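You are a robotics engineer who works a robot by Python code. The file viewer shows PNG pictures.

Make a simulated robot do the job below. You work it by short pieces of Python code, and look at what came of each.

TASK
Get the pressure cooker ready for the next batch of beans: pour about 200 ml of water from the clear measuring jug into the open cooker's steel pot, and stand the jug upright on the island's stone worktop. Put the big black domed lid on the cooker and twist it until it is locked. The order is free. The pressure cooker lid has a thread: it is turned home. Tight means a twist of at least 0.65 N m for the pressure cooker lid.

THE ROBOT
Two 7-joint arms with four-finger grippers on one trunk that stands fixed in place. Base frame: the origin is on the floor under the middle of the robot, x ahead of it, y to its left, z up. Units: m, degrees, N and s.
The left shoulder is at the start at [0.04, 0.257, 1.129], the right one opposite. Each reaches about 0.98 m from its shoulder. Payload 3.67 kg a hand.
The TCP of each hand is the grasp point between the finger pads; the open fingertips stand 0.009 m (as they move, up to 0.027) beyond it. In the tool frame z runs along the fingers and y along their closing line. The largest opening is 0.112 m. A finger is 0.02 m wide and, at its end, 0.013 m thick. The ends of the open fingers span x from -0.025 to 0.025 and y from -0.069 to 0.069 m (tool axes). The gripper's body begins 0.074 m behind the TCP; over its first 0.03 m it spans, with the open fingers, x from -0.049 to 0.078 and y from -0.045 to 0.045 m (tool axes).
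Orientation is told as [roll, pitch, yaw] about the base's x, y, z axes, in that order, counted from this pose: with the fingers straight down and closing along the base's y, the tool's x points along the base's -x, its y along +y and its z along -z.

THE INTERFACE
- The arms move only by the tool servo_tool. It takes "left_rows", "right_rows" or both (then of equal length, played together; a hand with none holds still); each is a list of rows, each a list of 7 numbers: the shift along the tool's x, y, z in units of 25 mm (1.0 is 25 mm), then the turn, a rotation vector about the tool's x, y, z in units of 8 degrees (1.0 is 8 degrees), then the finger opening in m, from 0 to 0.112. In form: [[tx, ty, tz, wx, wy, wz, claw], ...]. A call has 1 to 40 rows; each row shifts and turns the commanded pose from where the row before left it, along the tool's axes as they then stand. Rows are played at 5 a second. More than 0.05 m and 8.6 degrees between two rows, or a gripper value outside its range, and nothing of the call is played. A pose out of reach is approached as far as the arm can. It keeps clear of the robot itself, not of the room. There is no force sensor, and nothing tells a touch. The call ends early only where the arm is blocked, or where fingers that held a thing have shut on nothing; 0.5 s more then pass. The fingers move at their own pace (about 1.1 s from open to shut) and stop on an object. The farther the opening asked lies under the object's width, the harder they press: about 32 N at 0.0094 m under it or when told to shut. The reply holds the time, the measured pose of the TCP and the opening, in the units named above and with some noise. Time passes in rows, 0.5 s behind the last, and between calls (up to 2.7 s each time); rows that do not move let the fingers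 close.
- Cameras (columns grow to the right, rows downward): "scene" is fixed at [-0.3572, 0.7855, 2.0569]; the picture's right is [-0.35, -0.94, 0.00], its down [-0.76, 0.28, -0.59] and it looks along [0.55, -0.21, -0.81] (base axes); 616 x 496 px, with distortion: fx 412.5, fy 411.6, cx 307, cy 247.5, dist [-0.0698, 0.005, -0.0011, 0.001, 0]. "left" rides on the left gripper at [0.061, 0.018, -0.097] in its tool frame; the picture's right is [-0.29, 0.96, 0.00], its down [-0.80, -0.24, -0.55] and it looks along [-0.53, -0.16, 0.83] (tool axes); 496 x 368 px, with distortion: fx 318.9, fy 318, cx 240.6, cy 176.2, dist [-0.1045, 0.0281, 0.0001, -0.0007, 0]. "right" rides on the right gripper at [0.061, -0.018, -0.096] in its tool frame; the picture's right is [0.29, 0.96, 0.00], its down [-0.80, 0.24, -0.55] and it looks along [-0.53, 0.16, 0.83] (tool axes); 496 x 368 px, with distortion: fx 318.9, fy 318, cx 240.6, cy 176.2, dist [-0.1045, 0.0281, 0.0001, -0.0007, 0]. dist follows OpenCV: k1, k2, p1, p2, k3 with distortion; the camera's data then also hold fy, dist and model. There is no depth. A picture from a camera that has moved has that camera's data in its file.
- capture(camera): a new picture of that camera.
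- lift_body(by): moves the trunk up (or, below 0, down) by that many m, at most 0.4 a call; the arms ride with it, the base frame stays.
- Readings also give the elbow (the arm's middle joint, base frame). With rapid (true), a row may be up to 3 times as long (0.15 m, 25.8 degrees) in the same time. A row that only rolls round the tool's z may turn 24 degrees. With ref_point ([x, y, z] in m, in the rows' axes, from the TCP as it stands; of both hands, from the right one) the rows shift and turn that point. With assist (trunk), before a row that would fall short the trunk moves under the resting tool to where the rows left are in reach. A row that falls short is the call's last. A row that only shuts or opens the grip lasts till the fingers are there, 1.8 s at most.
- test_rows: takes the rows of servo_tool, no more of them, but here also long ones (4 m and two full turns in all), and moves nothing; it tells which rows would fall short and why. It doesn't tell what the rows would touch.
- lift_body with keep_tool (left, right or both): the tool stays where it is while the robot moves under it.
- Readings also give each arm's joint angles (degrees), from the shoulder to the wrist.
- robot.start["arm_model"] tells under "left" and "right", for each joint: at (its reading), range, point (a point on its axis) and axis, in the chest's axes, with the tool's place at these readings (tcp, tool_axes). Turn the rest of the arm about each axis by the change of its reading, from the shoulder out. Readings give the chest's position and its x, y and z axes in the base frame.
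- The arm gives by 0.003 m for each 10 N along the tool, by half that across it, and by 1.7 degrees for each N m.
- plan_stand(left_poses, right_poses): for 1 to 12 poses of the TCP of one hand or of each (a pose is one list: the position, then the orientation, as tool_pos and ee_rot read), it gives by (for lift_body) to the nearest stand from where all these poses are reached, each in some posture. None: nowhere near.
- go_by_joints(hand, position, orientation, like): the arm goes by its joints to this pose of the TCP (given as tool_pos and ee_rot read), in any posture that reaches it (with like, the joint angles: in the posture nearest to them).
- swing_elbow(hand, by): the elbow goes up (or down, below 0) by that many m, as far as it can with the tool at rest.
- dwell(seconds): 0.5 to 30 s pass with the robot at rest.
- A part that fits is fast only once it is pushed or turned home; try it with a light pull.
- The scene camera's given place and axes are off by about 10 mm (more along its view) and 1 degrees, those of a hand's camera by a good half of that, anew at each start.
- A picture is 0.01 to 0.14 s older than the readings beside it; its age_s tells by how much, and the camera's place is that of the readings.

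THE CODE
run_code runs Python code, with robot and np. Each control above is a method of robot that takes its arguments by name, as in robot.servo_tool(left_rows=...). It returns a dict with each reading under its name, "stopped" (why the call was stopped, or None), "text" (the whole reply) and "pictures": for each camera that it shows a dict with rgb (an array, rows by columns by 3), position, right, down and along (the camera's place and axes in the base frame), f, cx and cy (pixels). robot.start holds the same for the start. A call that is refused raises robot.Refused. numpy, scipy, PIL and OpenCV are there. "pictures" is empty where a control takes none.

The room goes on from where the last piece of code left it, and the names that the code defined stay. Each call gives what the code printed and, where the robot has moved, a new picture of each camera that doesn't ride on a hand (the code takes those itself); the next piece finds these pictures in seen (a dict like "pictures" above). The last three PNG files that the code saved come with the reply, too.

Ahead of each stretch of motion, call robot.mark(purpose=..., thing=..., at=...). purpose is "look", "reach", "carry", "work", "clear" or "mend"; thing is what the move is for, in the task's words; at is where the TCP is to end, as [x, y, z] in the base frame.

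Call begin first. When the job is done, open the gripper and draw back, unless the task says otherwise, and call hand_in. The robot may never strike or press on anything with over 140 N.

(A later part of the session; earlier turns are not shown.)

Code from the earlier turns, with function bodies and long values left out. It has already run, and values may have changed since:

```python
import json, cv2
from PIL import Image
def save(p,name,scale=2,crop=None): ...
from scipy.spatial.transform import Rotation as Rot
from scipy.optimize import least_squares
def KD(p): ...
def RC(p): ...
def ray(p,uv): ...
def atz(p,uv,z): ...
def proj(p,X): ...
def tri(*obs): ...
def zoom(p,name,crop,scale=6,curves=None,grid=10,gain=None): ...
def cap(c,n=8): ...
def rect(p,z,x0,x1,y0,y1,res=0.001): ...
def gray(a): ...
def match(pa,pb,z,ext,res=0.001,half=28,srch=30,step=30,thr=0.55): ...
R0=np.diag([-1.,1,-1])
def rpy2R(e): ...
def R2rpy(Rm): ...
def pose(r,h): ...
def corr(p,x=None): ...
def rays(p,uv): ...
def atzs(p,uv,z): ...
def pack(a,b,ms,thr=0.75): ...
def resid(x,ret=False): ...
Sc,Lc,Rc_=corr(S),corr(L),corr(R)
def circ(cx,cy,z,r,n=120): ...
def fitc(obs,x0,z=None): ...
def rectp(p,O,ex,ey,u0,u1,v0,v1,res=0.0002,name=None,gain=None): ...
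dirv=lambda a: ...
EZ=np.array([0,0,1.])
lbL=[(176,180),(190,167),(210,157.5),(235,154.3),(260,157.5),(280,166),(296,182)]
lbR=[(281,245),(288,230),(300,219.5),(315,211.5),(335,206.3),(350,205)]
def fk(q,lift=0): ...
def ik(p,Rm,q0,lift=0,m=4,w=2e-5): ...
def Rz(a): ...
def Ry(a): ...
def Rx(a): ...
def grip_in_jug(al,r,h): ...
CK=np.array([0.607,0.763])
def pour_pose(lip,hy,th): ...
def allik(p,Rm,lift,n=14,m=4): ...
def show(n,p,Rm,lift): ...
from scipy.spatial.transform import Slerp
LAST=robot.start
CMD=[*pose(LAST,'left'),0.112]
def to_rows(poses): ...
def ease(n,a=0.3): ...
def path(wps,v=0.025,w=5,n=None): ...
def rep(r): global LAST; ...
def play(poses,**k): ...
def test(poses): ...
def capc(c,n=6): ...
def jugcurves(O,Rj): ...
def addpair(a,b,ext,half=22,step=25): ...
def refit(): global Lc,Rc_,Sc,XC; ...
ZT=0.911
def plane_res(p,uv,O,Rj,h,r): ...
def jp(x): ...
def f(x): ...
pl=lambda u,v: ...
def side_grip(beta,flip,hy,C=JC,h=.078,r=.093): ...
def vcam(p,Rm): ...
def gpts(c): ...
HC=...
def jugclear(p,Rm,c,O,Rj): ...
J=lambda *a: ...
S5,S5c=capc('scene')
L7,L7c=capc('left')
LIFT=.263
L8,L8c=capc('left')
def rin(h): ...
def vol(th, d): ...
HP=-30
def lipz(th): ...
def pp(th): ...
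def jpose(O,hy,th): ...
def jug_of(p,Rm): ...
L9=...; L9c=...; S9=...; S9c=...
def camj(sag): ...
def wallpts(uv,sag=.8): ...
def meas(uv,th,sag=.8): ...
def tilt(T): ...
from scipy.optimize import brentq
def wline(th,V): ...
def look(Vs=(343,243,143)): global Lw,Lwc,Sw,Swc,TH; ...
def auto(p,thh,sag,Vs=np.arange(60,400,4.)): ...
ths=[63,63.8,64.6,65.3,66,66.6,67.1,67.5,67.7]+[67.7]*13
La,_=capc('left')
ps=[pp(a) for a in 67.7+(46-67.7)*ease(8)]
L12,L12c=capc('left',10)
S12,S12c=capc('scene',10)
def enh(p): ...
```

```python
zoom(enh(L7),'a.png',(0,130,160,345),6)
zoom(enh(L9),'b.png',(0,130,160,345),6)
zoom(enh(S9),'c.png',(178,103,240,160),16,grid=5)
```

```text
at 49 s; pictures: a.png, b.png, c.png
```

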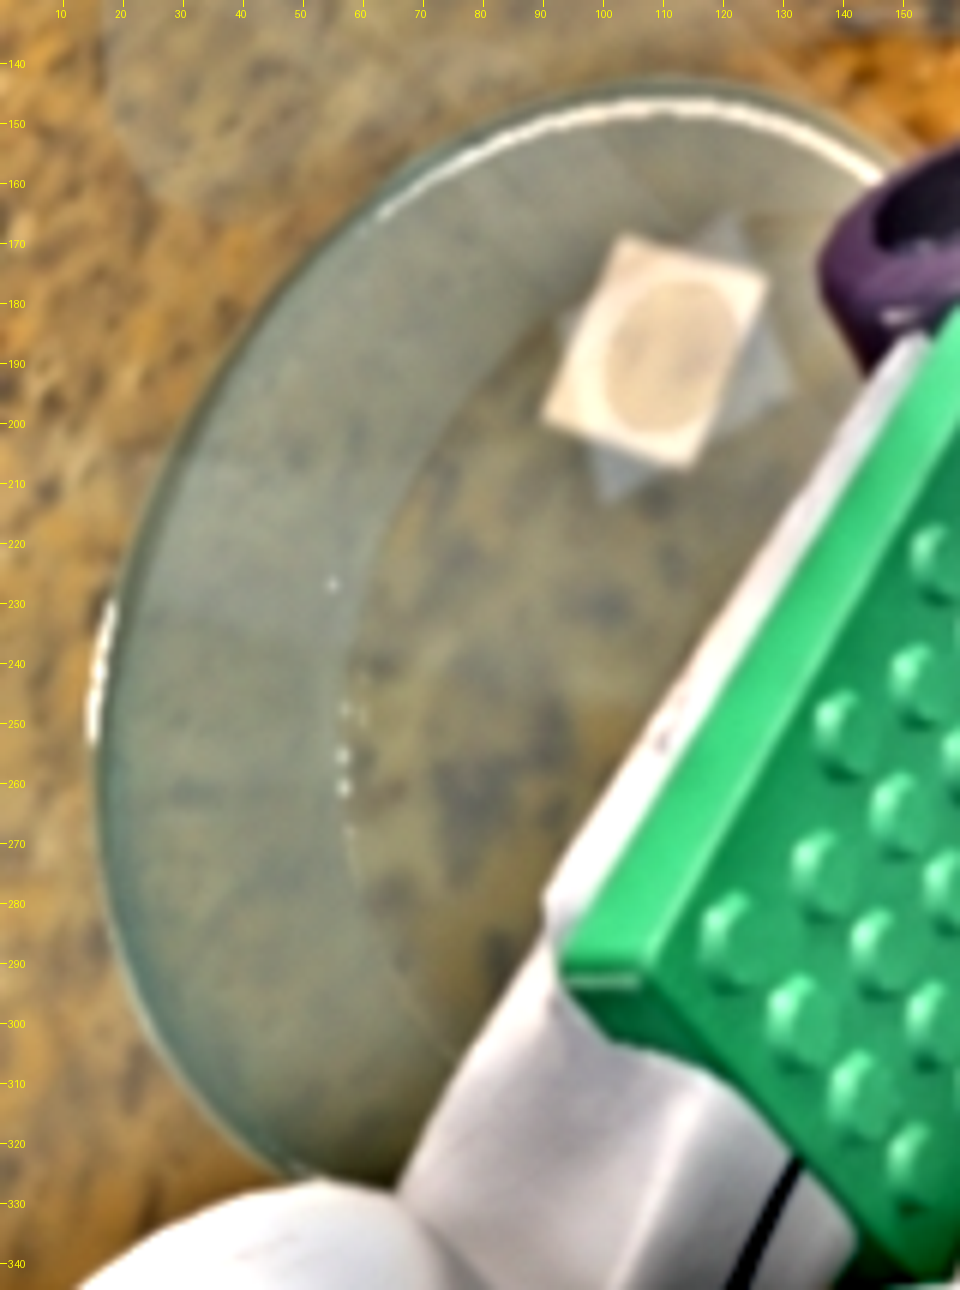

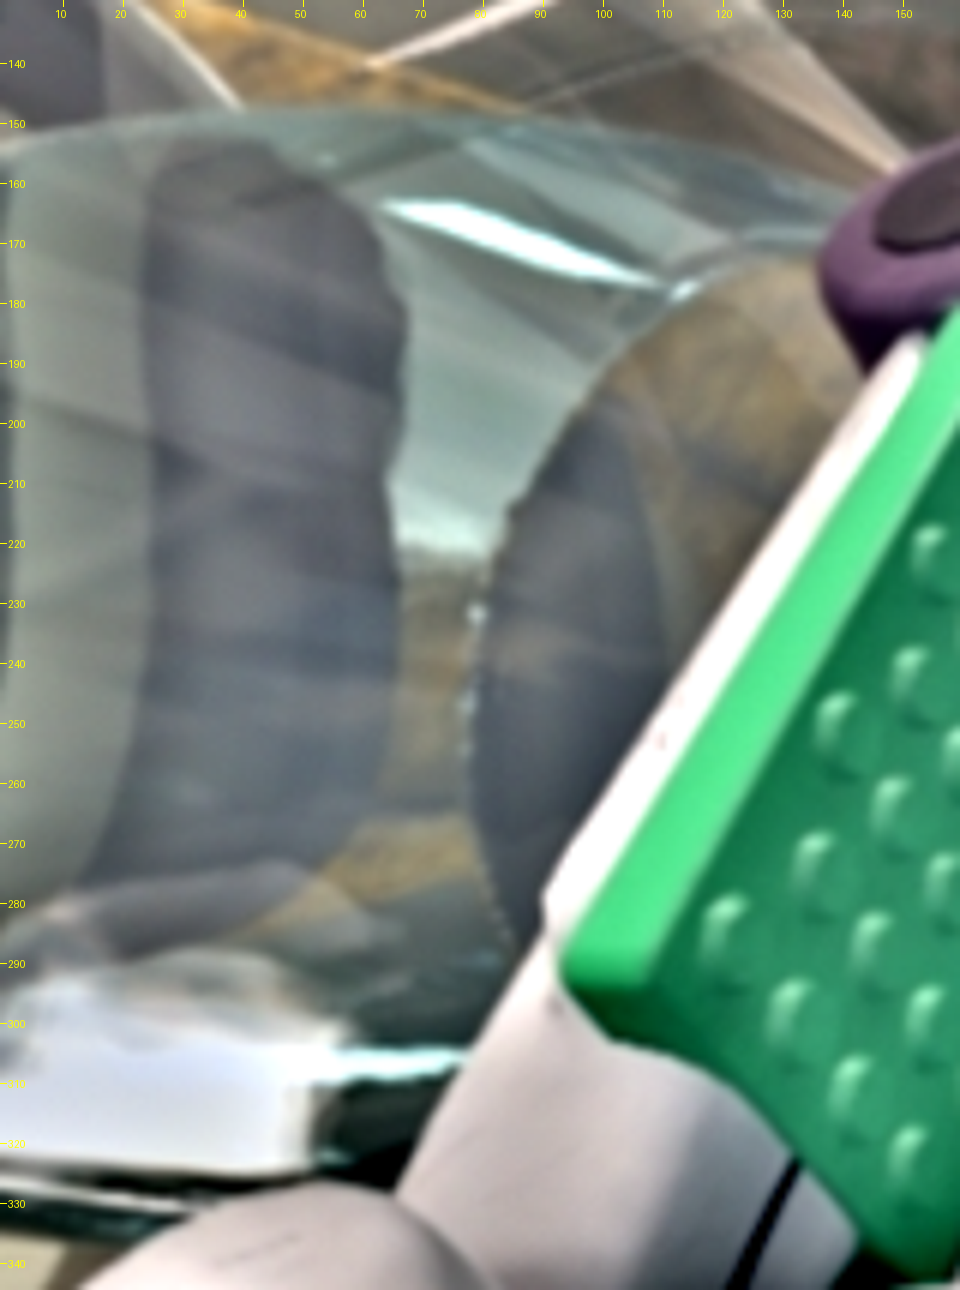

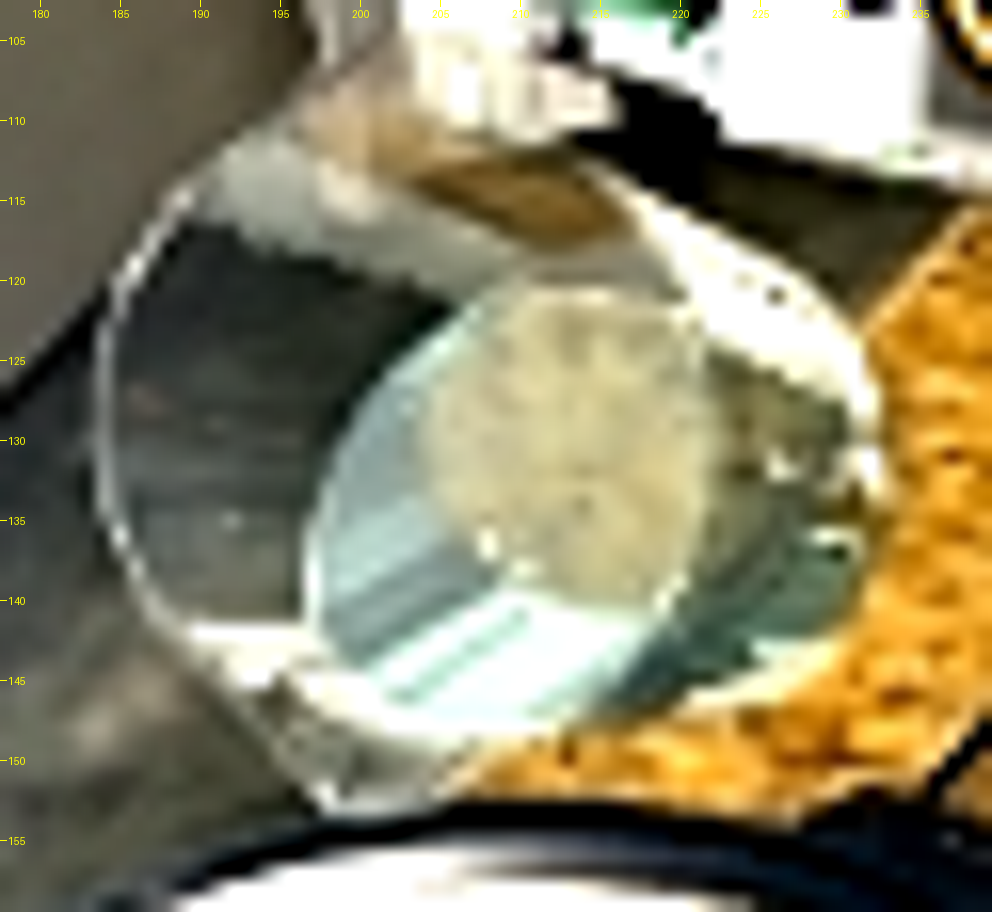

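```python
OB=[(L7c,0,[(48,326.5),(36,316),(25,301),(17.5,281),(14.7,260),(19,226),(28,202),(42,178.5),(60,160.5),(80,148),(100,142.7),(115,142.3),(130,145.5),(145,154)]),
    (L9c,0,[(1,152.5),(20,148.8),(45,146.7),(70,147.3),(100,151),(120,155.5),(137,161.5),(2,334),(20,335.5)]),
    (L12c,1,[(1,188),(12,182),(30,174.3),(57,167.3),(85,164.5),(110,165),(132,168.7),(2,307.5),(17,316),(35,322.5),(52,326)]),
    (corr(La),1,[(1,165.7),(25,166),(50,167.3),(80,170),(105,174),(118,177.5),(123.5,188),(124.3,203),(125,215),(3,324),(42,325.5)])]
OS=[(S9c,L9c,0,[(212,120.2),(219,120.8),(206,121.7),(201,126),(197.5,132),(196.2,138),(197.5,143.5),(201,147.5),(207,149.3)],[(183.8,128),(186,119),(189,115),(185,136),(188,141),(219.7,139),(221.8,131),(221,123),(218,116.5)]),
    (S12c,L12c,1,[(206,128.4),(213,129),(220,129.8),(201,132),(199.2,137),(200,142),(203,146),(208,147.7)],[(183.3,127),(185,119),(188,115),(184,135),(187,139.5),(219,139),(220.3,135),(221.6,129),(220.5,121.5)])]
hs2=np.linspace(0,1,200)
def model(x):
    A=Rot.from_rotvec([x[3],x[4],0]).as_matrix();pv=np.array([.0,0,.07]);c=camj(.8)
    c['position']=pv+A@(c['position']-pv)+x[:3];c['right'],c['down'],c['along']=RC(c)@A.T
    return c
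def outline(c,cam,V,x):
    up=RC(c).T@(RC(cam)@EZ);hb=x[5];rr=lambda h:rin(h)+x[6]
    s=np.hypot(*up[:2]);H=hb+hs2*(.144-hb)
    def vv(d):
        u=np.clip((d-H*up[2])/max(s,.01)/rr(H),-1,1);return np.trapezoid(rr(H)**2*(np.arcsin(u)+np.pi/2+u*np.sqrt(1-u*u)),H)*1e6
    d=brentq(lambda d:vv(d)-V,-.06,.2,xtol=1e-12);a=np.linspace(0,2*np.pi,240);e=np.cos(a)*up[0]+np.sin(a)*up[1];k=rin(1)-rin(0)
    h=(d-rr(0)*e)/(up[2]+k*e);X=np.c_[rr(h)*np.cos(a),rr(h)*np.sin(a),h]
    m=h<hb
    if m.any():
        n=up[:2]/s;X[m,:2]+=np.outer((d-hb*up[2])/s-X[m,:2]@n,n);X[m,2]=hb
    X[:,2]=np.minimum(X[:,2],.144)
    return X
def sdist(poly,pts):
    a=poly[:-1];b=poly[1:]-a;out=[]
    for p in np.array(pts,float):
        t=np.clip(((p-a)*b).sum(1)/((b*b).sum(1)+1e-12),0,1);e=p-a-t[:,None]*b;i=np.argmin((e*e).sum(1));out.append(np.linalg.norm(e[i])*np.sign(b[i,0]*e[i,1]-b[i,1]*e[i,0]))
    return np.array(out)
def fj(x,useS=True):
    c=model(x);out=[]
    for cam,k,pts in OB:
        X=outline(c,cam,x[7+k]*1000,x);X=X[X[:,2]<.115];out.append(sdist(proj(c,X),pts)/.8)
    for i,(sc,cam,k,pts,rim) in enumerate(OS):
        W=lambda X:cam['position']+(X-c['position'])@RC(c).T@RC(cam);sh=x[9+2*i:11+2*i]*100
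        out.append(useS*sdist(proj(sc,W(outline(c,cam,x[7+k]*1000,x)))+sh,pts)/.35);out.append(useS*sdist(proj(sc,W(np.r_[circ(0,0,.144,.057),[[.057,0,.144]]]))+sh,rim)/.35)
    out+=[x[:3]/.003,x[3:5]/np.radians(1.5),[(x[5]-.003)/.0015,x[6]/.001],x[9:]*100/2]
    return np.concatenate(out)
for useS in(0,1):
    s=least_squares(fj,np.r_[np.zeros(5),.003,0,.345,.16,np.zeros(4)],args=(useS,),x_scale=.01,diff_step=None)
    C=np.linalg.inv(s.jac.T@s.jac);print(s.x,np.degrees(s.x[3:5]),np.sqrt(np.mean(s.fun**2)),'poured',(s.x[7]-s.x[8])*1000,np.sqrt(C[7,7]+C[8,8]-2*C[7,8])*1000)
print(s.fun.round(1))
```

```text
[ 0.0023 -0.0029 -0.0021 -0.0104  0.0279  0.0033 -0.0003  0.3224  0.1589
  0.      0.      0.      0.    ] [-0.5935  1.6004] 0.9777377516172776 poured 163.5521491592002 6.25044014578053
[ 0.0022 -0.0029 -0.0015 -0.0202  0.0007  0.0035 -0.0001  0.3257  0.1591
  0.0221  0.0001  0.0165  0.0088] [-1.1592  0.0374] 1.3799439486600642 poured 166.53024660286445 3.7989808318727074
[ 0.6 -0.8 -1.1 -1.3 -1.1 -0.7 -0.1  1.5  1.9  2.4  1.7  1.4  1.3  0.8
 -0.8 -0.2 -0.2 -0.7 -1.  -1.  -1.7 -1.2 -1.5  3.1  2.6  2.2  1.3  0.2
 -0.3 -1.3 -0.8  0.5  1.1  0.9 -3.1 -2.8 -2.4 -1.5 -1.3 -2.3  1.3  1.4
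  1.6  0.6 -0.2  0.4  0.3  0.7  1.1  0.4  0.4  0.6  1.9  2.5  0.7  1.
  0.5  0.8 -0.2  1.   1.2  1.9  2.8 -1.6 -1.7 -2.4  0.1  0.5 -0.5 -0.8
 -1.8  1.   2.4  1.6  1.5 -1.1  0.9  0.1  1.6  2.6  0.7 -1.  -0.5 -0.8
  0.   0.3 -0.1  1.1  0.   0.8  0.4]
at 49 s; pictures: none, as the robot has not moved
```

```python
XJ=s.x.copy()
ths=list(46+(67.5-46)*ease(10))+[68.1,68.6,69.0,69.3]+[69.3]*13
ps=[pp(a) for a in ths]
robot.mark(purpose='work',thing='water from the clear measuring jug',at=[float(v) for v in ps[-1][0]])
r=play(ps)
look((200,175,150,125));print(auto(Lw,TH-.8,.8))
zoom(enh(Lw),'a.png',(0,130,160,345),6)
```

```text
t 54.5 stopped None pos [0.7305 0.6864 1.3347] rot [76.5, 18.3, -67.2] open 0.01 q [-42.5, 106.1, 31.9, 86.7, 19.0, -31.8, -18.4] elbow [0.1352, 0.5907, 1.4574] trunk [-0.512, 0.002]
  off from command [-0.0005 -0.0012  0.0022] [-0.12 -0.04  0.  ]
tilt 70.19756883305708
(np.float64(144.0), np.float64(0.071), np.float64(156.0), np.float64(14.7))
at 55 s; pictures: scene, b.png, a.png
```

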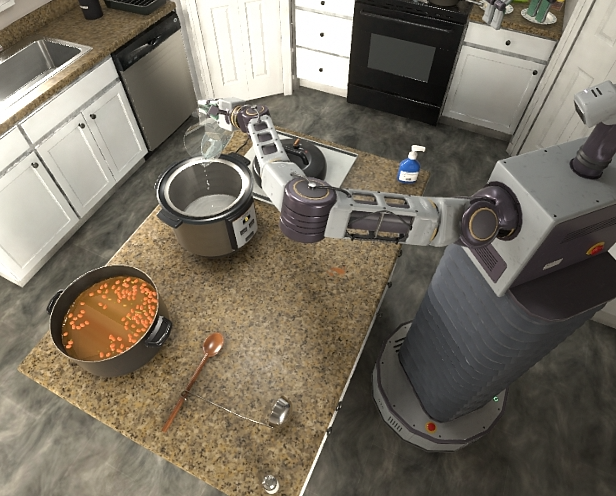

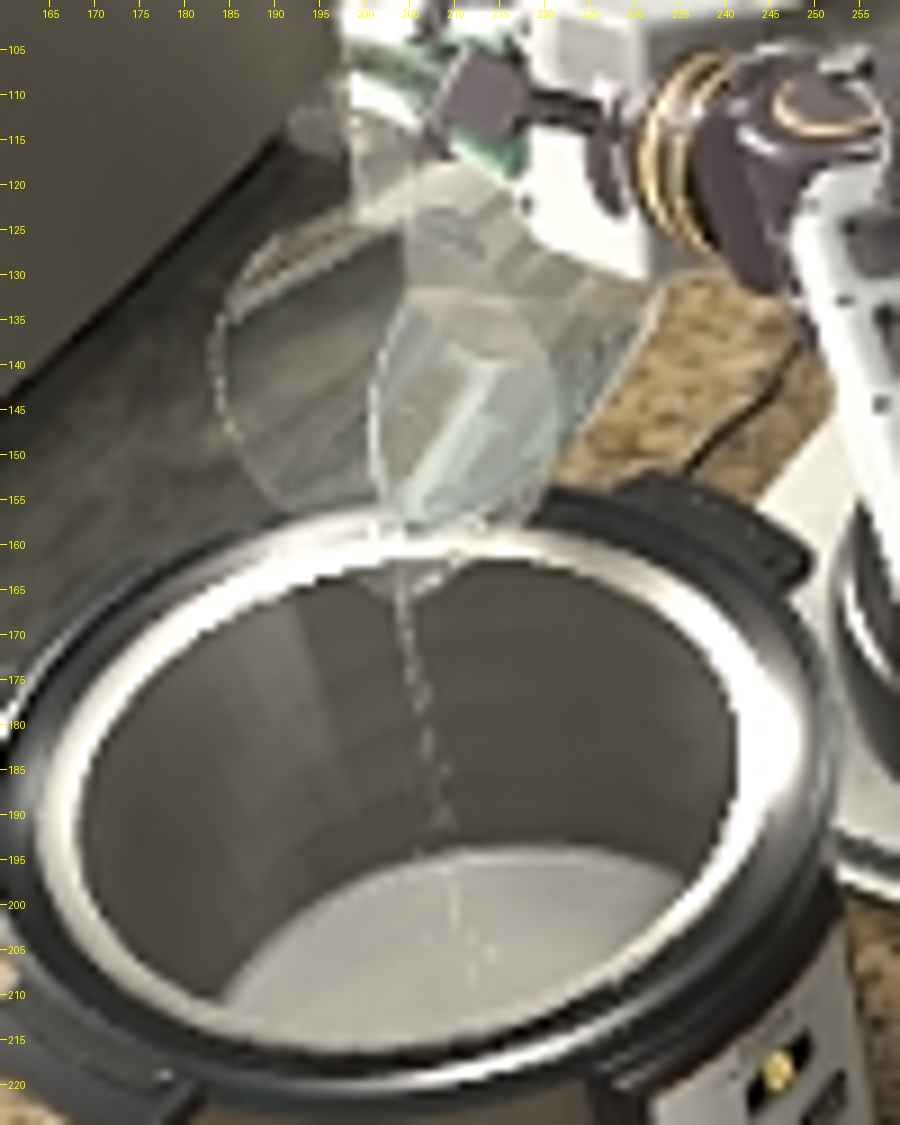

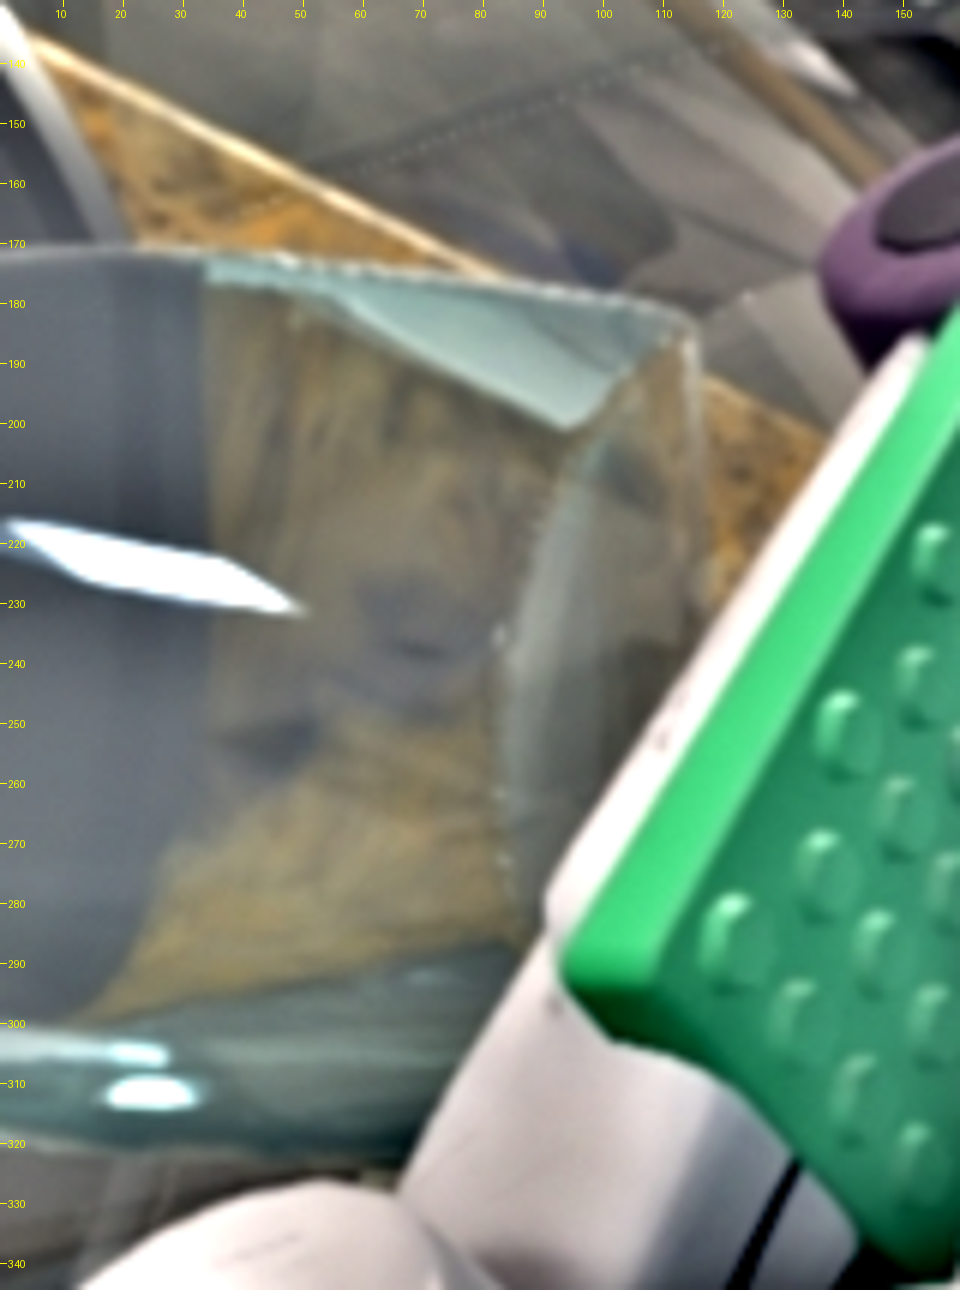

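```python
def plan_back(C,hy):
    return path([pp(60),pp(46),jpose([.60,.63,1.19],(HP+hy)/2,14),jpose([C[0]+.03,C[1]+.012,1.15],hy,0),jpose([C[0],C[1],1.02],hy,-.4),jpose([C[0],C[1],ZT+.012],hy,-.4)],v=.024,w=5)
best=None
for C,hy in[((.391,.539),-40),((.37,.57),-40),((.34,.60),-45)]:
    ps=plan_back(C,hy);print(C,hy)
    if len(ps)>40: ps=path([pp(60),pp(46),jpose([.60,.63,1.19],(HP+hy)/2,14),jpose([C[0]+.03,C[1]+.012,1.15],hy,0),jpose([C[0],C[1],1.02],hy,-.4),jpose([C[0],C[1],ZT+.012],hy,-.4)],v=.024,w=5,n=40)
    ds=[]
    for a in ps:
        O,Rj=jug_of(*a[:2]);B=np.r_[O+np.r_[circ(0,0,0,.05),circ(0,0,.144,.072),HC]@Rj.T,a[0]+gpts(.01)@a[1].T]
        ds.append(np.hypot(np.maximum(np.linalg.norm(B[:,:2]-CK,axis=1)-.17,0),np.maximum(B[:,2]-1.15,0)).min())
    print(np.round(ds,3));t=test(ps)
    q,e=ik(ps[-1][0],ps[-1][1],np.array(LAST['left_joint angles']),LIFT,m=8);print(q,e)
    if 'every row' in t and e<1e-3 and min(ds)>.015: best=(C,hy,ps);break
if best:
    JC3=np.r_[best[0],ZT];HY3=best[1]
    robot.mark(purpose='carry',thing='clear measuring jug',at=[float(v) for v in jpose(JC3,HY3,0)[0]])
    r=play(best[2])
    L13,L13c=capc('left')
    zoom(enh(L13),'a.png',(0,130,160,345),5)
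    zoom(L13,'b.png',(0,0,496,368),2,grid=20)
```

```text
(0.391, 0.539) -40
[0.021 0.021 0.021 0.021 0.021 0.021 0.021 0.021 0.021 0.022 0.022 0.022
 0.023 0.024 0.026 0.026 0.024 0.022 0.02  0.021 0.026 0.039 0.052 0.062
 0.069 0.076 0.083 0.087 0.076 0.07  0.069 0.069 0.069 0.069 0.069 0.069
 0.069 0.069]
38 every row is in reach
[-58.     139.       2.7901 124.5732  27.3262 -69.3142 -22.8315] 0.012566608852930318
(0.37, 0.57) -40
[0.021 0.021 0.021 0.021 0.021 0.021 0.021 0.021 0.021 0.022 0.022 0.022
 0.023 0.024 0.027 0.026 0.024 0.022 0.02  0.02  0.021 0.031 0.044 0.054
 0.062 0.07  0.076 0.082 0.071 0.065 0.063 0.063 0.063 0.063 0.063 0.063
 0.063 0.063]
38 every row is in reach
[-58.     133.2451   0.0542 124.8493  21.4141 -71.8368 -23.7882] 0.002805064264739278
(0.34, 0.6) -45
[0.021 0.021 0.021 0.021 0.021 0.021 0.021 0.021 0.021 0.022 0.022 0.022
 0.022 0.023 0.025 0.027 0.025 0.023 0.021 0.02  0.02  0.021 0.029 0.042
 0.054 0.063 0.071 0.078 0.085 0.086 0.076 0.071 0.071 0.071 0.071 0.071
 0.071 0.071 0.071 0.071]
40 every row is in reach
[-58.      80.6346  13.0802 128.2928  -5.0266 -72.5471 -67.9464] 2.8848491524425713e-05
t 67.0 stopped None pos [0.4041 0.5302 0.9976] rot [-4.2, 54.8, -138.4] open 0.01 q [-10.3, 94.4, -39.0, 129.7, -1.3, -73.6, -56.1] elbow [0.0653, 0.6076, 1.3928] trunk [-0.512, 0.002]
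  off from command [-0.001 -0.     0.002] [-0.08  0.1   0.04]
at 67 s; pictures: scene, a.png, b.png
```

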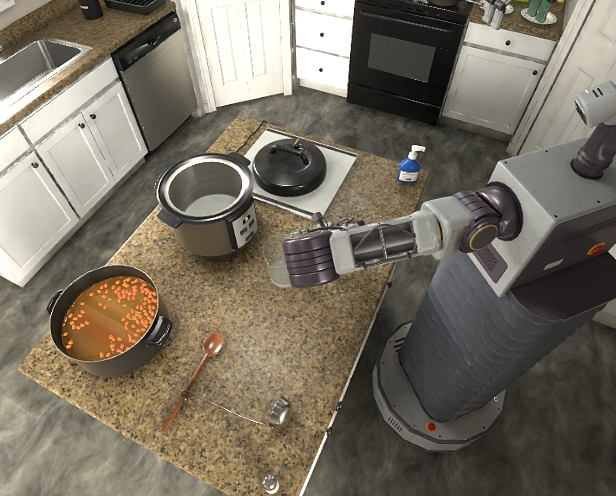

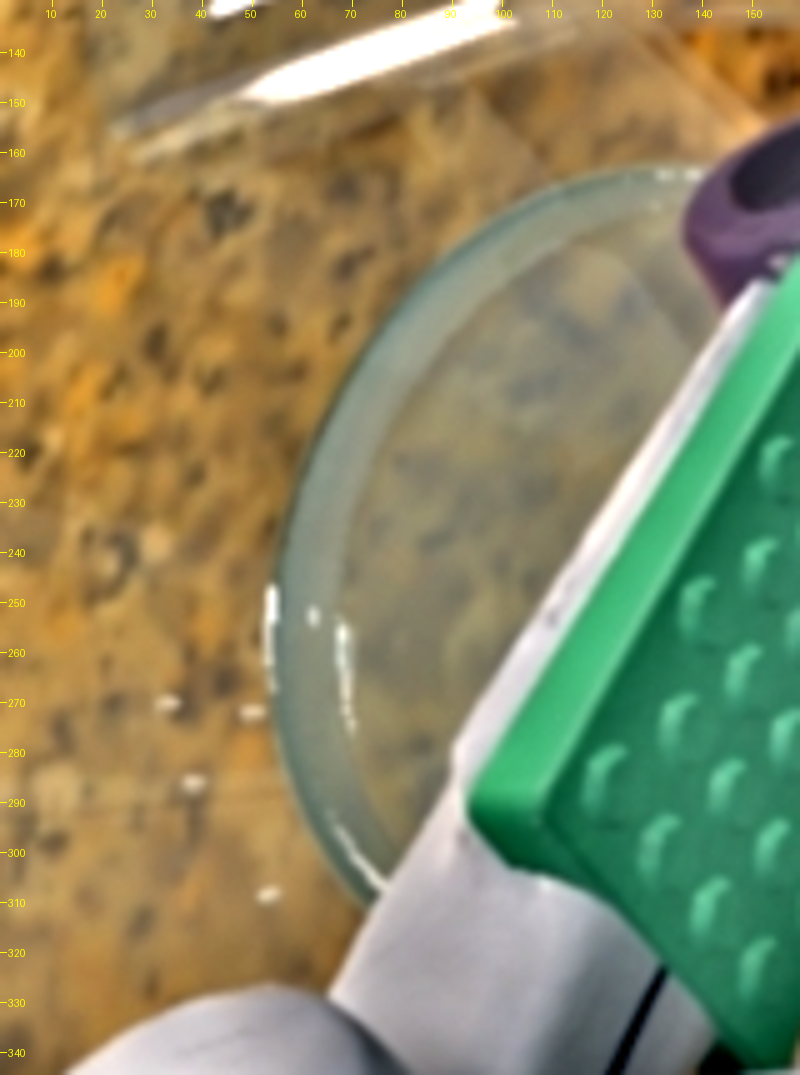

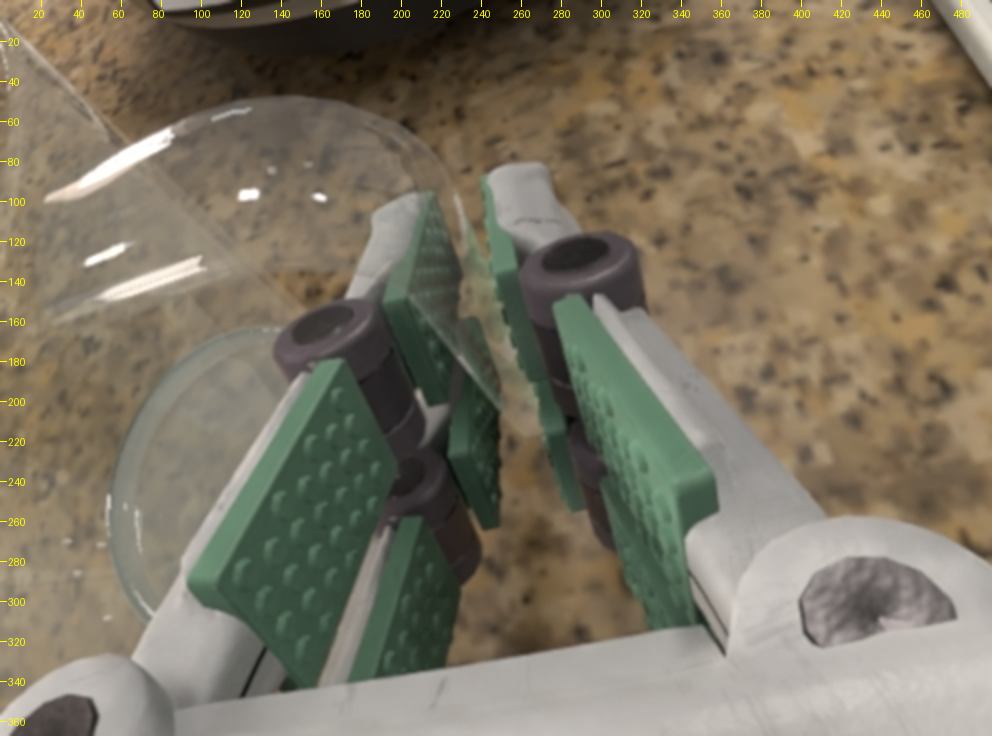

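```python
w13=[(72,310),(63,298),(56,280),(53,260),(55,238),(61,216),(73,195),(90,177),(110,166),(130,162.2),(140,162.5)]
for x in(XJ,np.r_[np.zeros(5),.003,0,np.zeros(6)]):
    c=model(x);Vs=[]
    for cam,pts in((L7c,OB[0][2]),(L13c,w13)):
        s=least_squares(lambda v:sdist(proj(c,outline(c,cam,v[0],x)),pts),[200.]);Vs.append(s.x[0]);print(s.x,s.fun.round(1))
    print('poured',Vs[0]-Vs[1])
zoom(S5c,'a.png',(240,125,340,210),12,grid=5,gain=.6)
```

```text
[326.5572] [ 0.4 -0.8 -1.1 -1.2 -1.  -0.7 -0.2  1.   1.4  1.8  1.2  1.   1.   0.6]
[126.3792] [ 0.8  0.3 -0.5 -0.6 -0.8  0.1  0.4  0.9  0.4 -0.4 -0.5]
poured 200.17802594676127
[354.6474] [-5.4 -5.2 -3.8 -2.5 -1.2  0.3  1.5  3.3  4.   4.6  3.9  3.5  2.8  1.5]
[158.1343] [-4.  -3.2 -2.5 -1.3 -0.5  1.3  2.4  3.4  3.2  2.4  2.1]
poured 196.51301644847626
at 67 s; pictures: a.png
```

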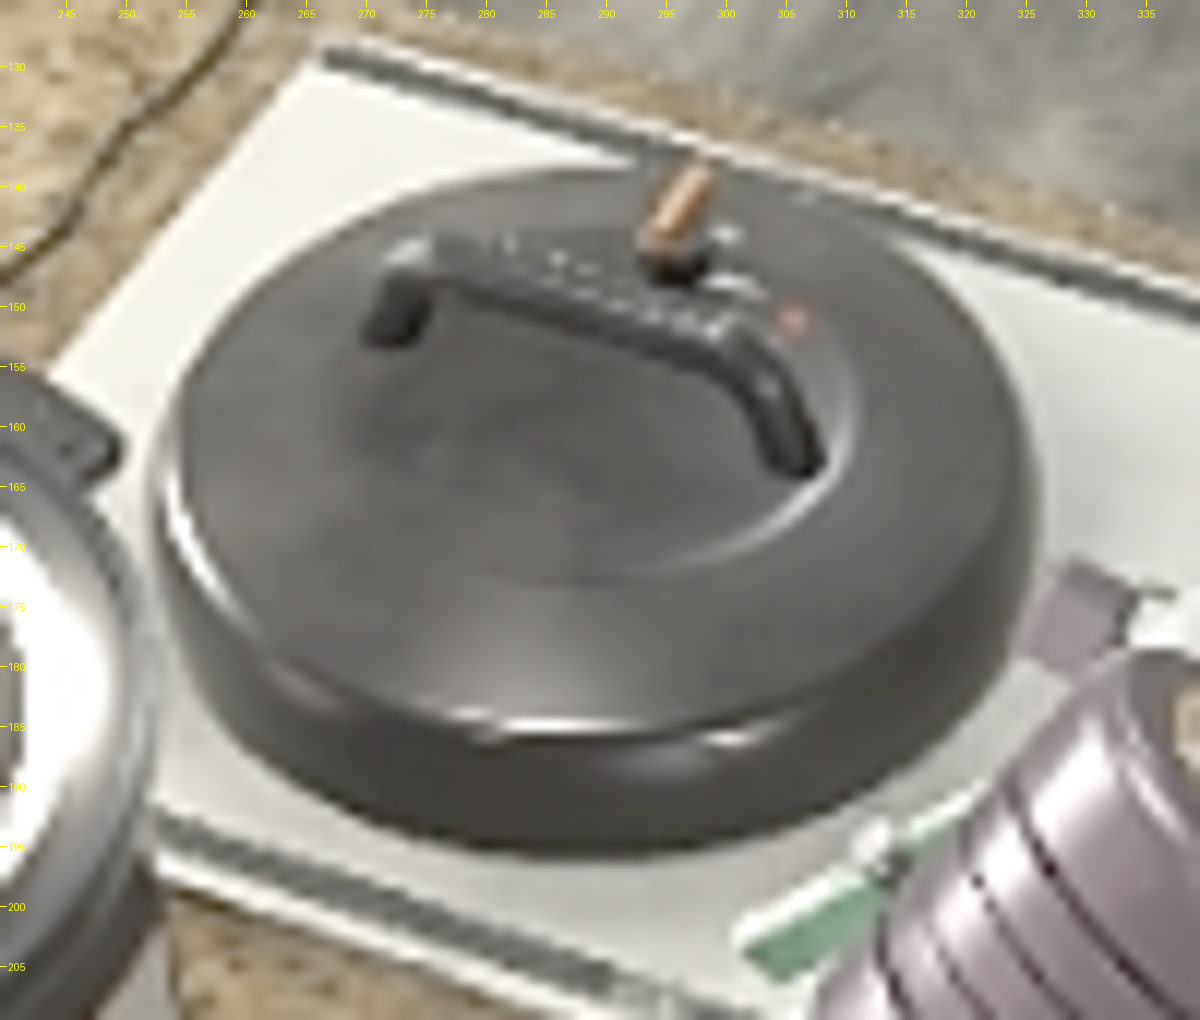

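```python
pd,Rd,_=jpose(JC3+[0,0,0.0],HY3,-.1)
ps=path([(pd,Rd,0.)],n=4)
robot.mark(purpose='carry',thing='clear measuring jug',at=[float(v) for v in pd])
r=play(ps)
back=pd-0.085*Rd[:,2]
CMD[2]=.026
ps=[(pd,Rd,.026),(pd,Rd,.026)]+path([(back,Rd,.026)],v=.016)
robot.mark(purpose='clear',thing='clear measuring jug',at=[float(v) for v in back])
r=play(ps)
L14,L14c=capc('left')
zoom(L14c,'a.png',(0,0,496,368),2,grid=20,curves=jugcurves(JC3,Rz(HY3))[::2])
lbS=[(255.5,180),(260,186.5),(268,192),(278,195.2),(289,196.2),(302,194.5),(313,190),(322,182)]
print('lid bottom',fitc([(S5c,lbS),(Lc,lbL),(Rc_,lbR)],[.8,.4,.92,.13]))
tS=[(262,149),(272,141.8),(282,138.8),(290,138.4),(316,146),(322,153)];tL=[(230,274.3),(245,273.7),(260,271),(280,262),(292,251),(175,249),(187,261)];tR=[(300,289),(312,294),(325,296),(290,282)]
print('lid shoulder',fitc([(S5c,tS),(Lc,tL),(Rc_,tR)],[.8,.4,.96,.13]))
dS=[(311.5,158),(308,166),(300,171),(290,173),(280,171.5)];dL=[(192,232),(195,219),(207,207.5),(235,200),(260,205.5),(276,220),(196,245),(240,265)];dR=[(311,262),(318,254),(328,248.5),(338,244.5)]
print('dome ring',fitc([(S5c,dS),(Lc,dL),(Rc_,dR)],[.8,.4,.96,.08]))
# handle bar centre line
def fb(x):
    P=np.array([x[0],.419,x[1]]);u=dirv(x[2]);out=[]
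    for p,uvs in((Lc,[(215,242.3),(235,250.7),(255,258.5)]),(S5c,[(278,146.2),(288,149.2),(297,152)]),(Rc_,[(342.8,275),(347.3,284),(352,293)])):
        for uv in uvs:
            o,d=ray(p,uv);n=np.cross(d,u);out.append((P-o)@n/np.linalg.norm(n))
    return out
s=least_squares(fb,[.8,1.03,45]);print(s.x,s.fun)
rectp(Lc,np.array([s.x[0],.419,.92]),dirv(s.x[2]),EZ,-.11,.11,.02,.16,name='b.png',gain=.6)
```

```text
t 68.1 stopped None pos [0.4046 0.5302 0.9861] rot [-4.5, 54.9, -138.7] open 0.01 q [-10.8, 92.3, -39.2, 128.1, -2.6, -73.6, -57.0] elbow [0.0614, 0.6075, 1.3785] trunk [-0.512, 0.002]
  off from command [-0.0003 -0.0003  0.002 ] [ 0.33  0.36 -0.02]
t 70.6 stopped None pos [0.3557 0.4822 1.033 ] rot [-3.8, 55.0, -138.0] open 0.0264 q [-10.9, 100.1, -41.6, 142.1, -1.7, -82.6, -50.8] elbow [0.0727, 0.6029, 1.4235] trunk [-0.512, 0.002]
  off from command [-0.0012  0.0022  0.0002] [0.1  0.01 0.11]
lid bottom (array([0.8006, 0.4203, 0.9253, 0.1471]), 0.0013)
lid shoulder (array([0.8032, 0.4175, 0.969 , 0.1351]), 0.0015)
dome ring (array([0.7993, 0.4222, 0.9879, 0.0857]), 0.0014)
[ 0.8019  1.0247 44.2288] [ 0.0012  0.0002  0.0002  0.0001 -0.0006 -0.0009 -0.0001 -0.0002  0.0001]
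at 71 s; pictures: scene, a.png, b.png
```

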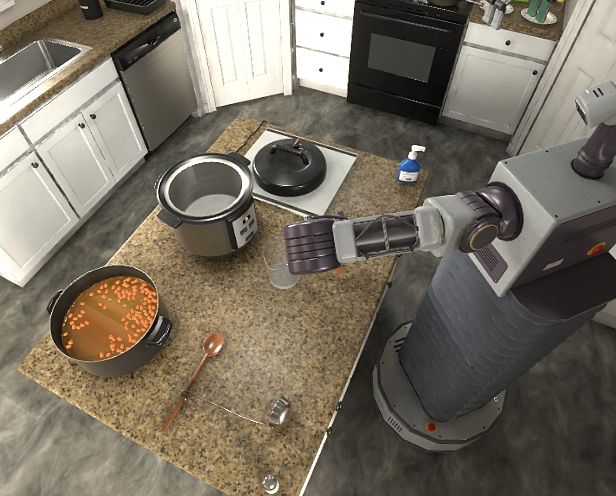

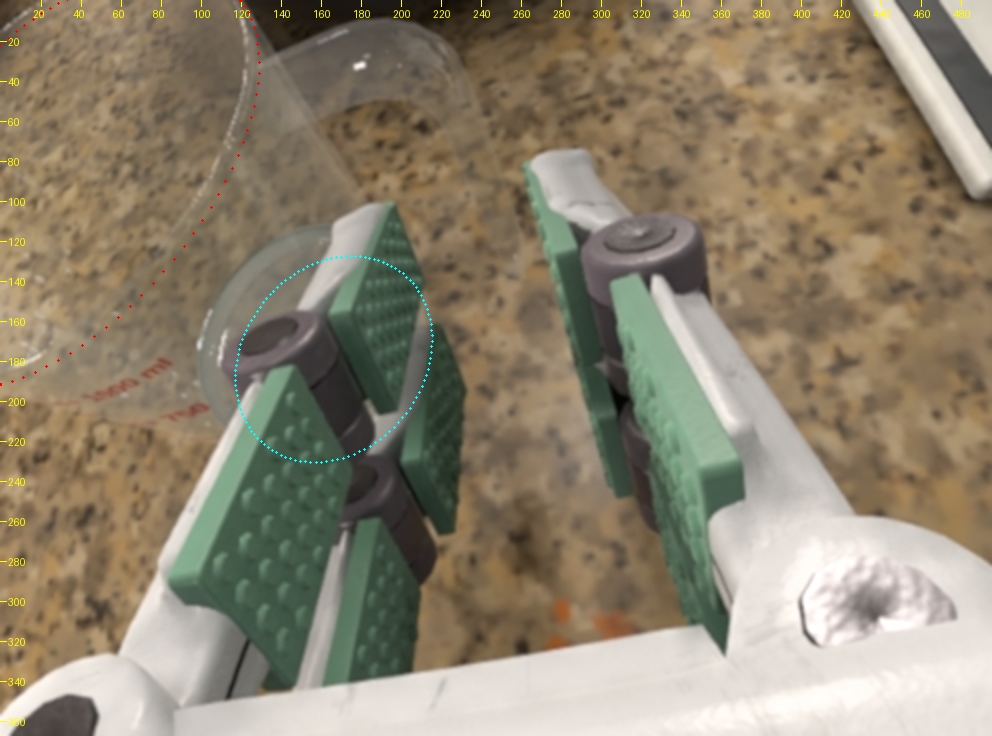

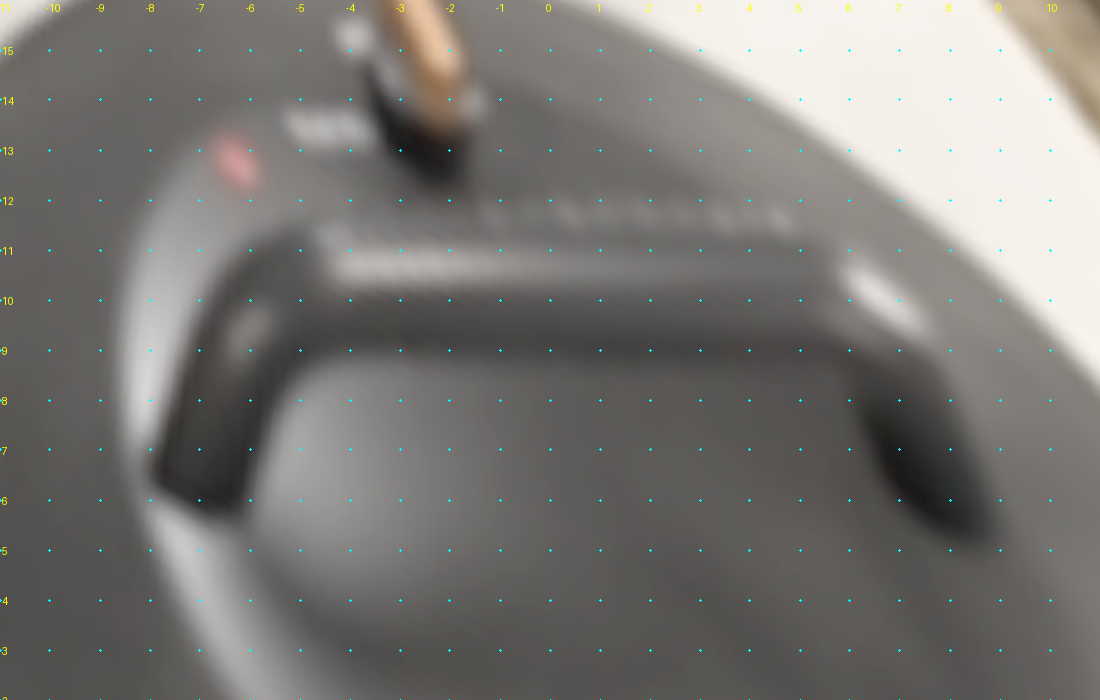

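```python
LC=np.array([.8015,.4195]);LY=44.2;LEAN=20
def lidR(yaw): return Rz(yaw)@Ry(-LEAN)@R0@Rz(180)
Rl=lidR(LY);pl_=np.r_[LC,1.025]-0.008*Rl[:,2];prel=pl_-0.09*Rl[:,2]
sl=Slerp([0,1],Rot.from_matrix([CMD[1],Rl]))
ps=path([([.43,.42,1.11],sl(.2).as_matrix(),.035),(prel,Rl,.055)],v=.03)
t=test(ps)
fl=lambda a:[float(v) for v in a]
for lean,yaw in[(0,45),(4,42),(20,100),(20,110),(20,120),(20,-20),(20,-30),(20,-40)]:
    Rm=Rz(yaw)@Ry(-lean)@R0@Rz(180)
    print(lean,yaw,robot.plan_stand(left_poses=[fl(np.r_[np.r_[CK,1.245]-.008*Rm[:,2],R2rpy(Rm)])])['text'])
S14,S14c=capc('scene',10)
ims=[rectp(p,np.r_[CK,1.145],dirv(-90),dirv(0),-.2,.2,-.2,.2,res=.0005,gain=.7) for p in(S14c,Lc)]
Image.fromarray(np.hstack([np.array(i) for i in ims])).save('a.png')
rectp(L8c,np.r_[CK,1.145],dirv(-90),dirv(0),-.2,.2,-.2,.2,res=.0005,gain=.7,name='b.png')
```

```text
21 left hand would fall short: row 4, 5 (row 4: joint 4 at its end (1 is at the shoulder); short by 0.026 m and 1.0 degrees; another posture of the arm reaches the last pose; with assist the robot looks for a place from which the rows are in reach)
0 45 by: None
4 42 by: None
20 100 by: None
20 110 by: None
20 120 by: None
20 -20 by: None
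20 -30 by: None
20 -40 by: None
at 71 s; pictures: scene, a.png, b.png
```

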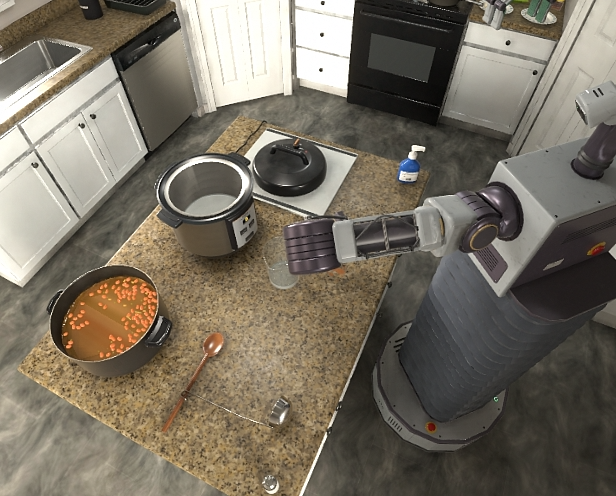

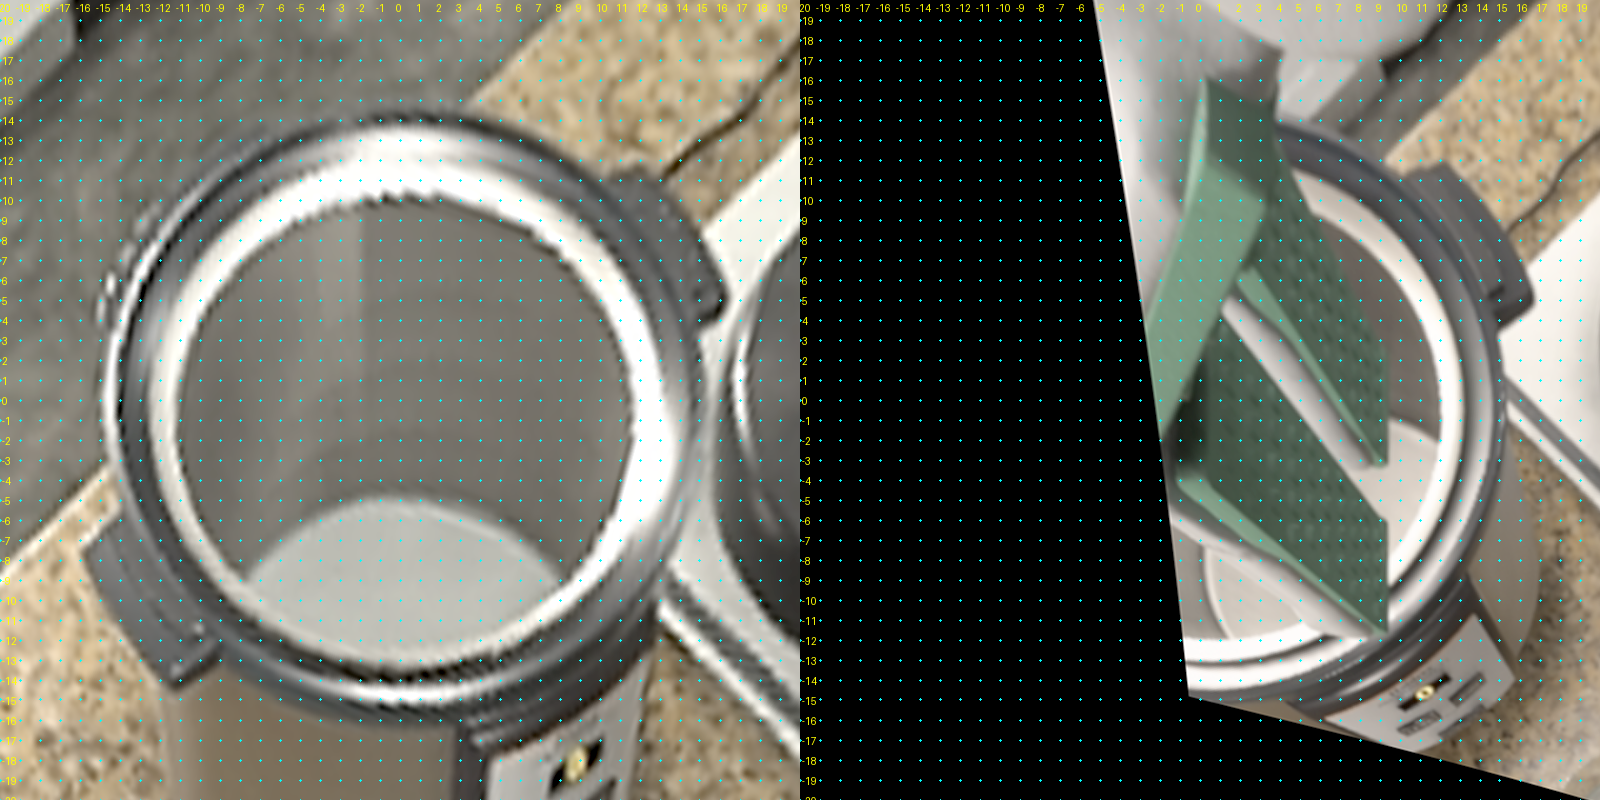

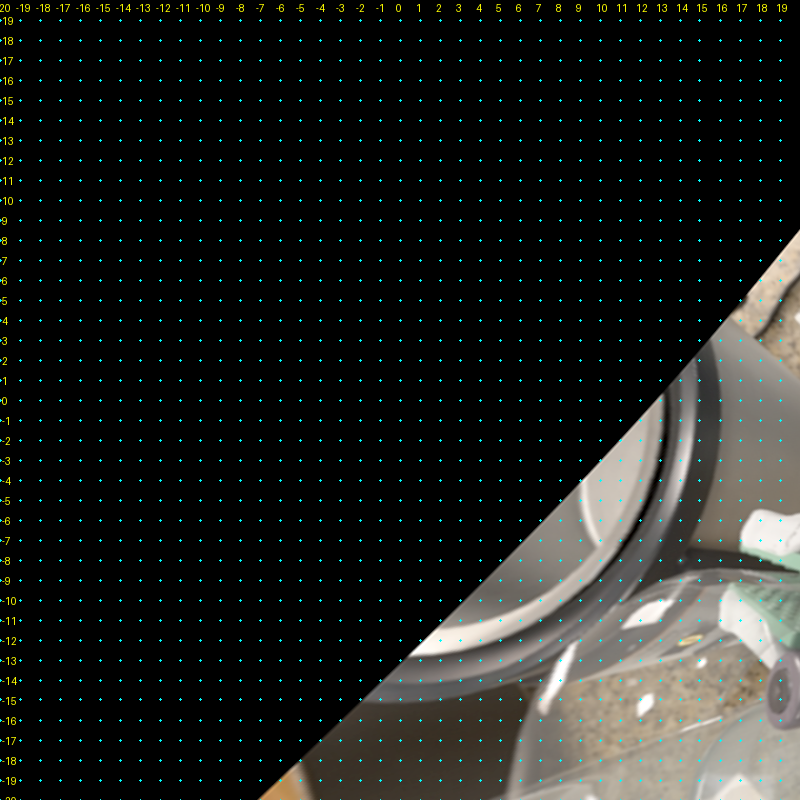

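```python
def unrect(p,pts,z=1.145): return proj(p,[np.r_[.607,.763,z]+dirv(-90)*(x-400)*.0005+dirv(0)*(400-y)*.0005 for x,y in pts])
fS=unrect(S14c,[(149,420),(165,330),(215,245),(300,182),(500,178),(590,245),(160,500),(215,590),(300,650),(400,668),(500,648),(580,600)])
fL=unrect(Lc,[(510,165),(580,212),(635,285),(665,400),(650,490),(595,580),(400,662),(450,657),(500,643)])
f8=unrect(L8c,[(410,657),(480,644),(550,610),(610,553),(650,480),(664,400)])
print('flange',fitc([(S14c,fS),(Lc,fL),(L8c,f8)],[.6,.76,1.14,.13]),fitc([(Lc,fL),(L8c,f8)],[.6,.76,1.14,.13]),fitc([(Lc,fL),(S14c,fS)],[.6,.76,1.14,.13]))
for lean in(10,20,30,40):
    out=[]
    for yaw in(-30,-15,0,20,45,70,85,100,115):
        Rm=Rz(yaw)@Ry(-lean)@R0@Rz(180)
        out.append((yaw,robot.plan_stand(left_poses=[fl(np.r_[np.r_[CK,1.245]-.008*Rm[:,2],R2rpy(Rm)])])['text'][4:]))
    print(lean,out)
    Rm=Rz(LY)@Ry(-lean)@R0@Rz(180);print(' pick',robot.plan_stand(left_poses=[fl(np.r_[np.r_[LC,1.025]-.008*Rm[:,2],R2rpy(Rm)])])['text'])
```

```text
flange (array([0.6059, 0.7615, 1.1411, 0.1282]), 0.0023) (array([0.6065, 0.7602, 1.1451, 0.1289]), 0.0011) (array([0.6099, 0.7612, 1.1357, 0.1292]), 0.0016)
10 [(-30, 'None'), (-15, 'None'), (0, 'None'), (20, 'None'), (45, 'None'), (70, 'None'), (85, 'None'), (100, 'None'), (115, 'None')]
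 pick by: None
20 [(-30, 'None'), (-15, 'None'), (0, '0.0'), (20, '0.0'), (45, '0.0'), (70, '0.0'), (85, '0.0'), (100, 'None'), (115, 'None')]
 pick by: -0.1
30 [(-30, 'None'), (-15, '0.0'), (0, '0.0'), (20, '0.0'), (45, '0.0'), (70, '0.0'), (85, '0.0'), (100, '0.0'), (115, 'None')]
 pick by: -0.1
40 [(-30, 'None'), (-15, '0.0'), (0, '0.0'), (20, '0.0'), (45, '0.0'), (70, '0.0'), (85, '0.0'), (100, '0.0'), (115, 'None')]
 pick by: -0.1
at 71 s; pictures: scene
```

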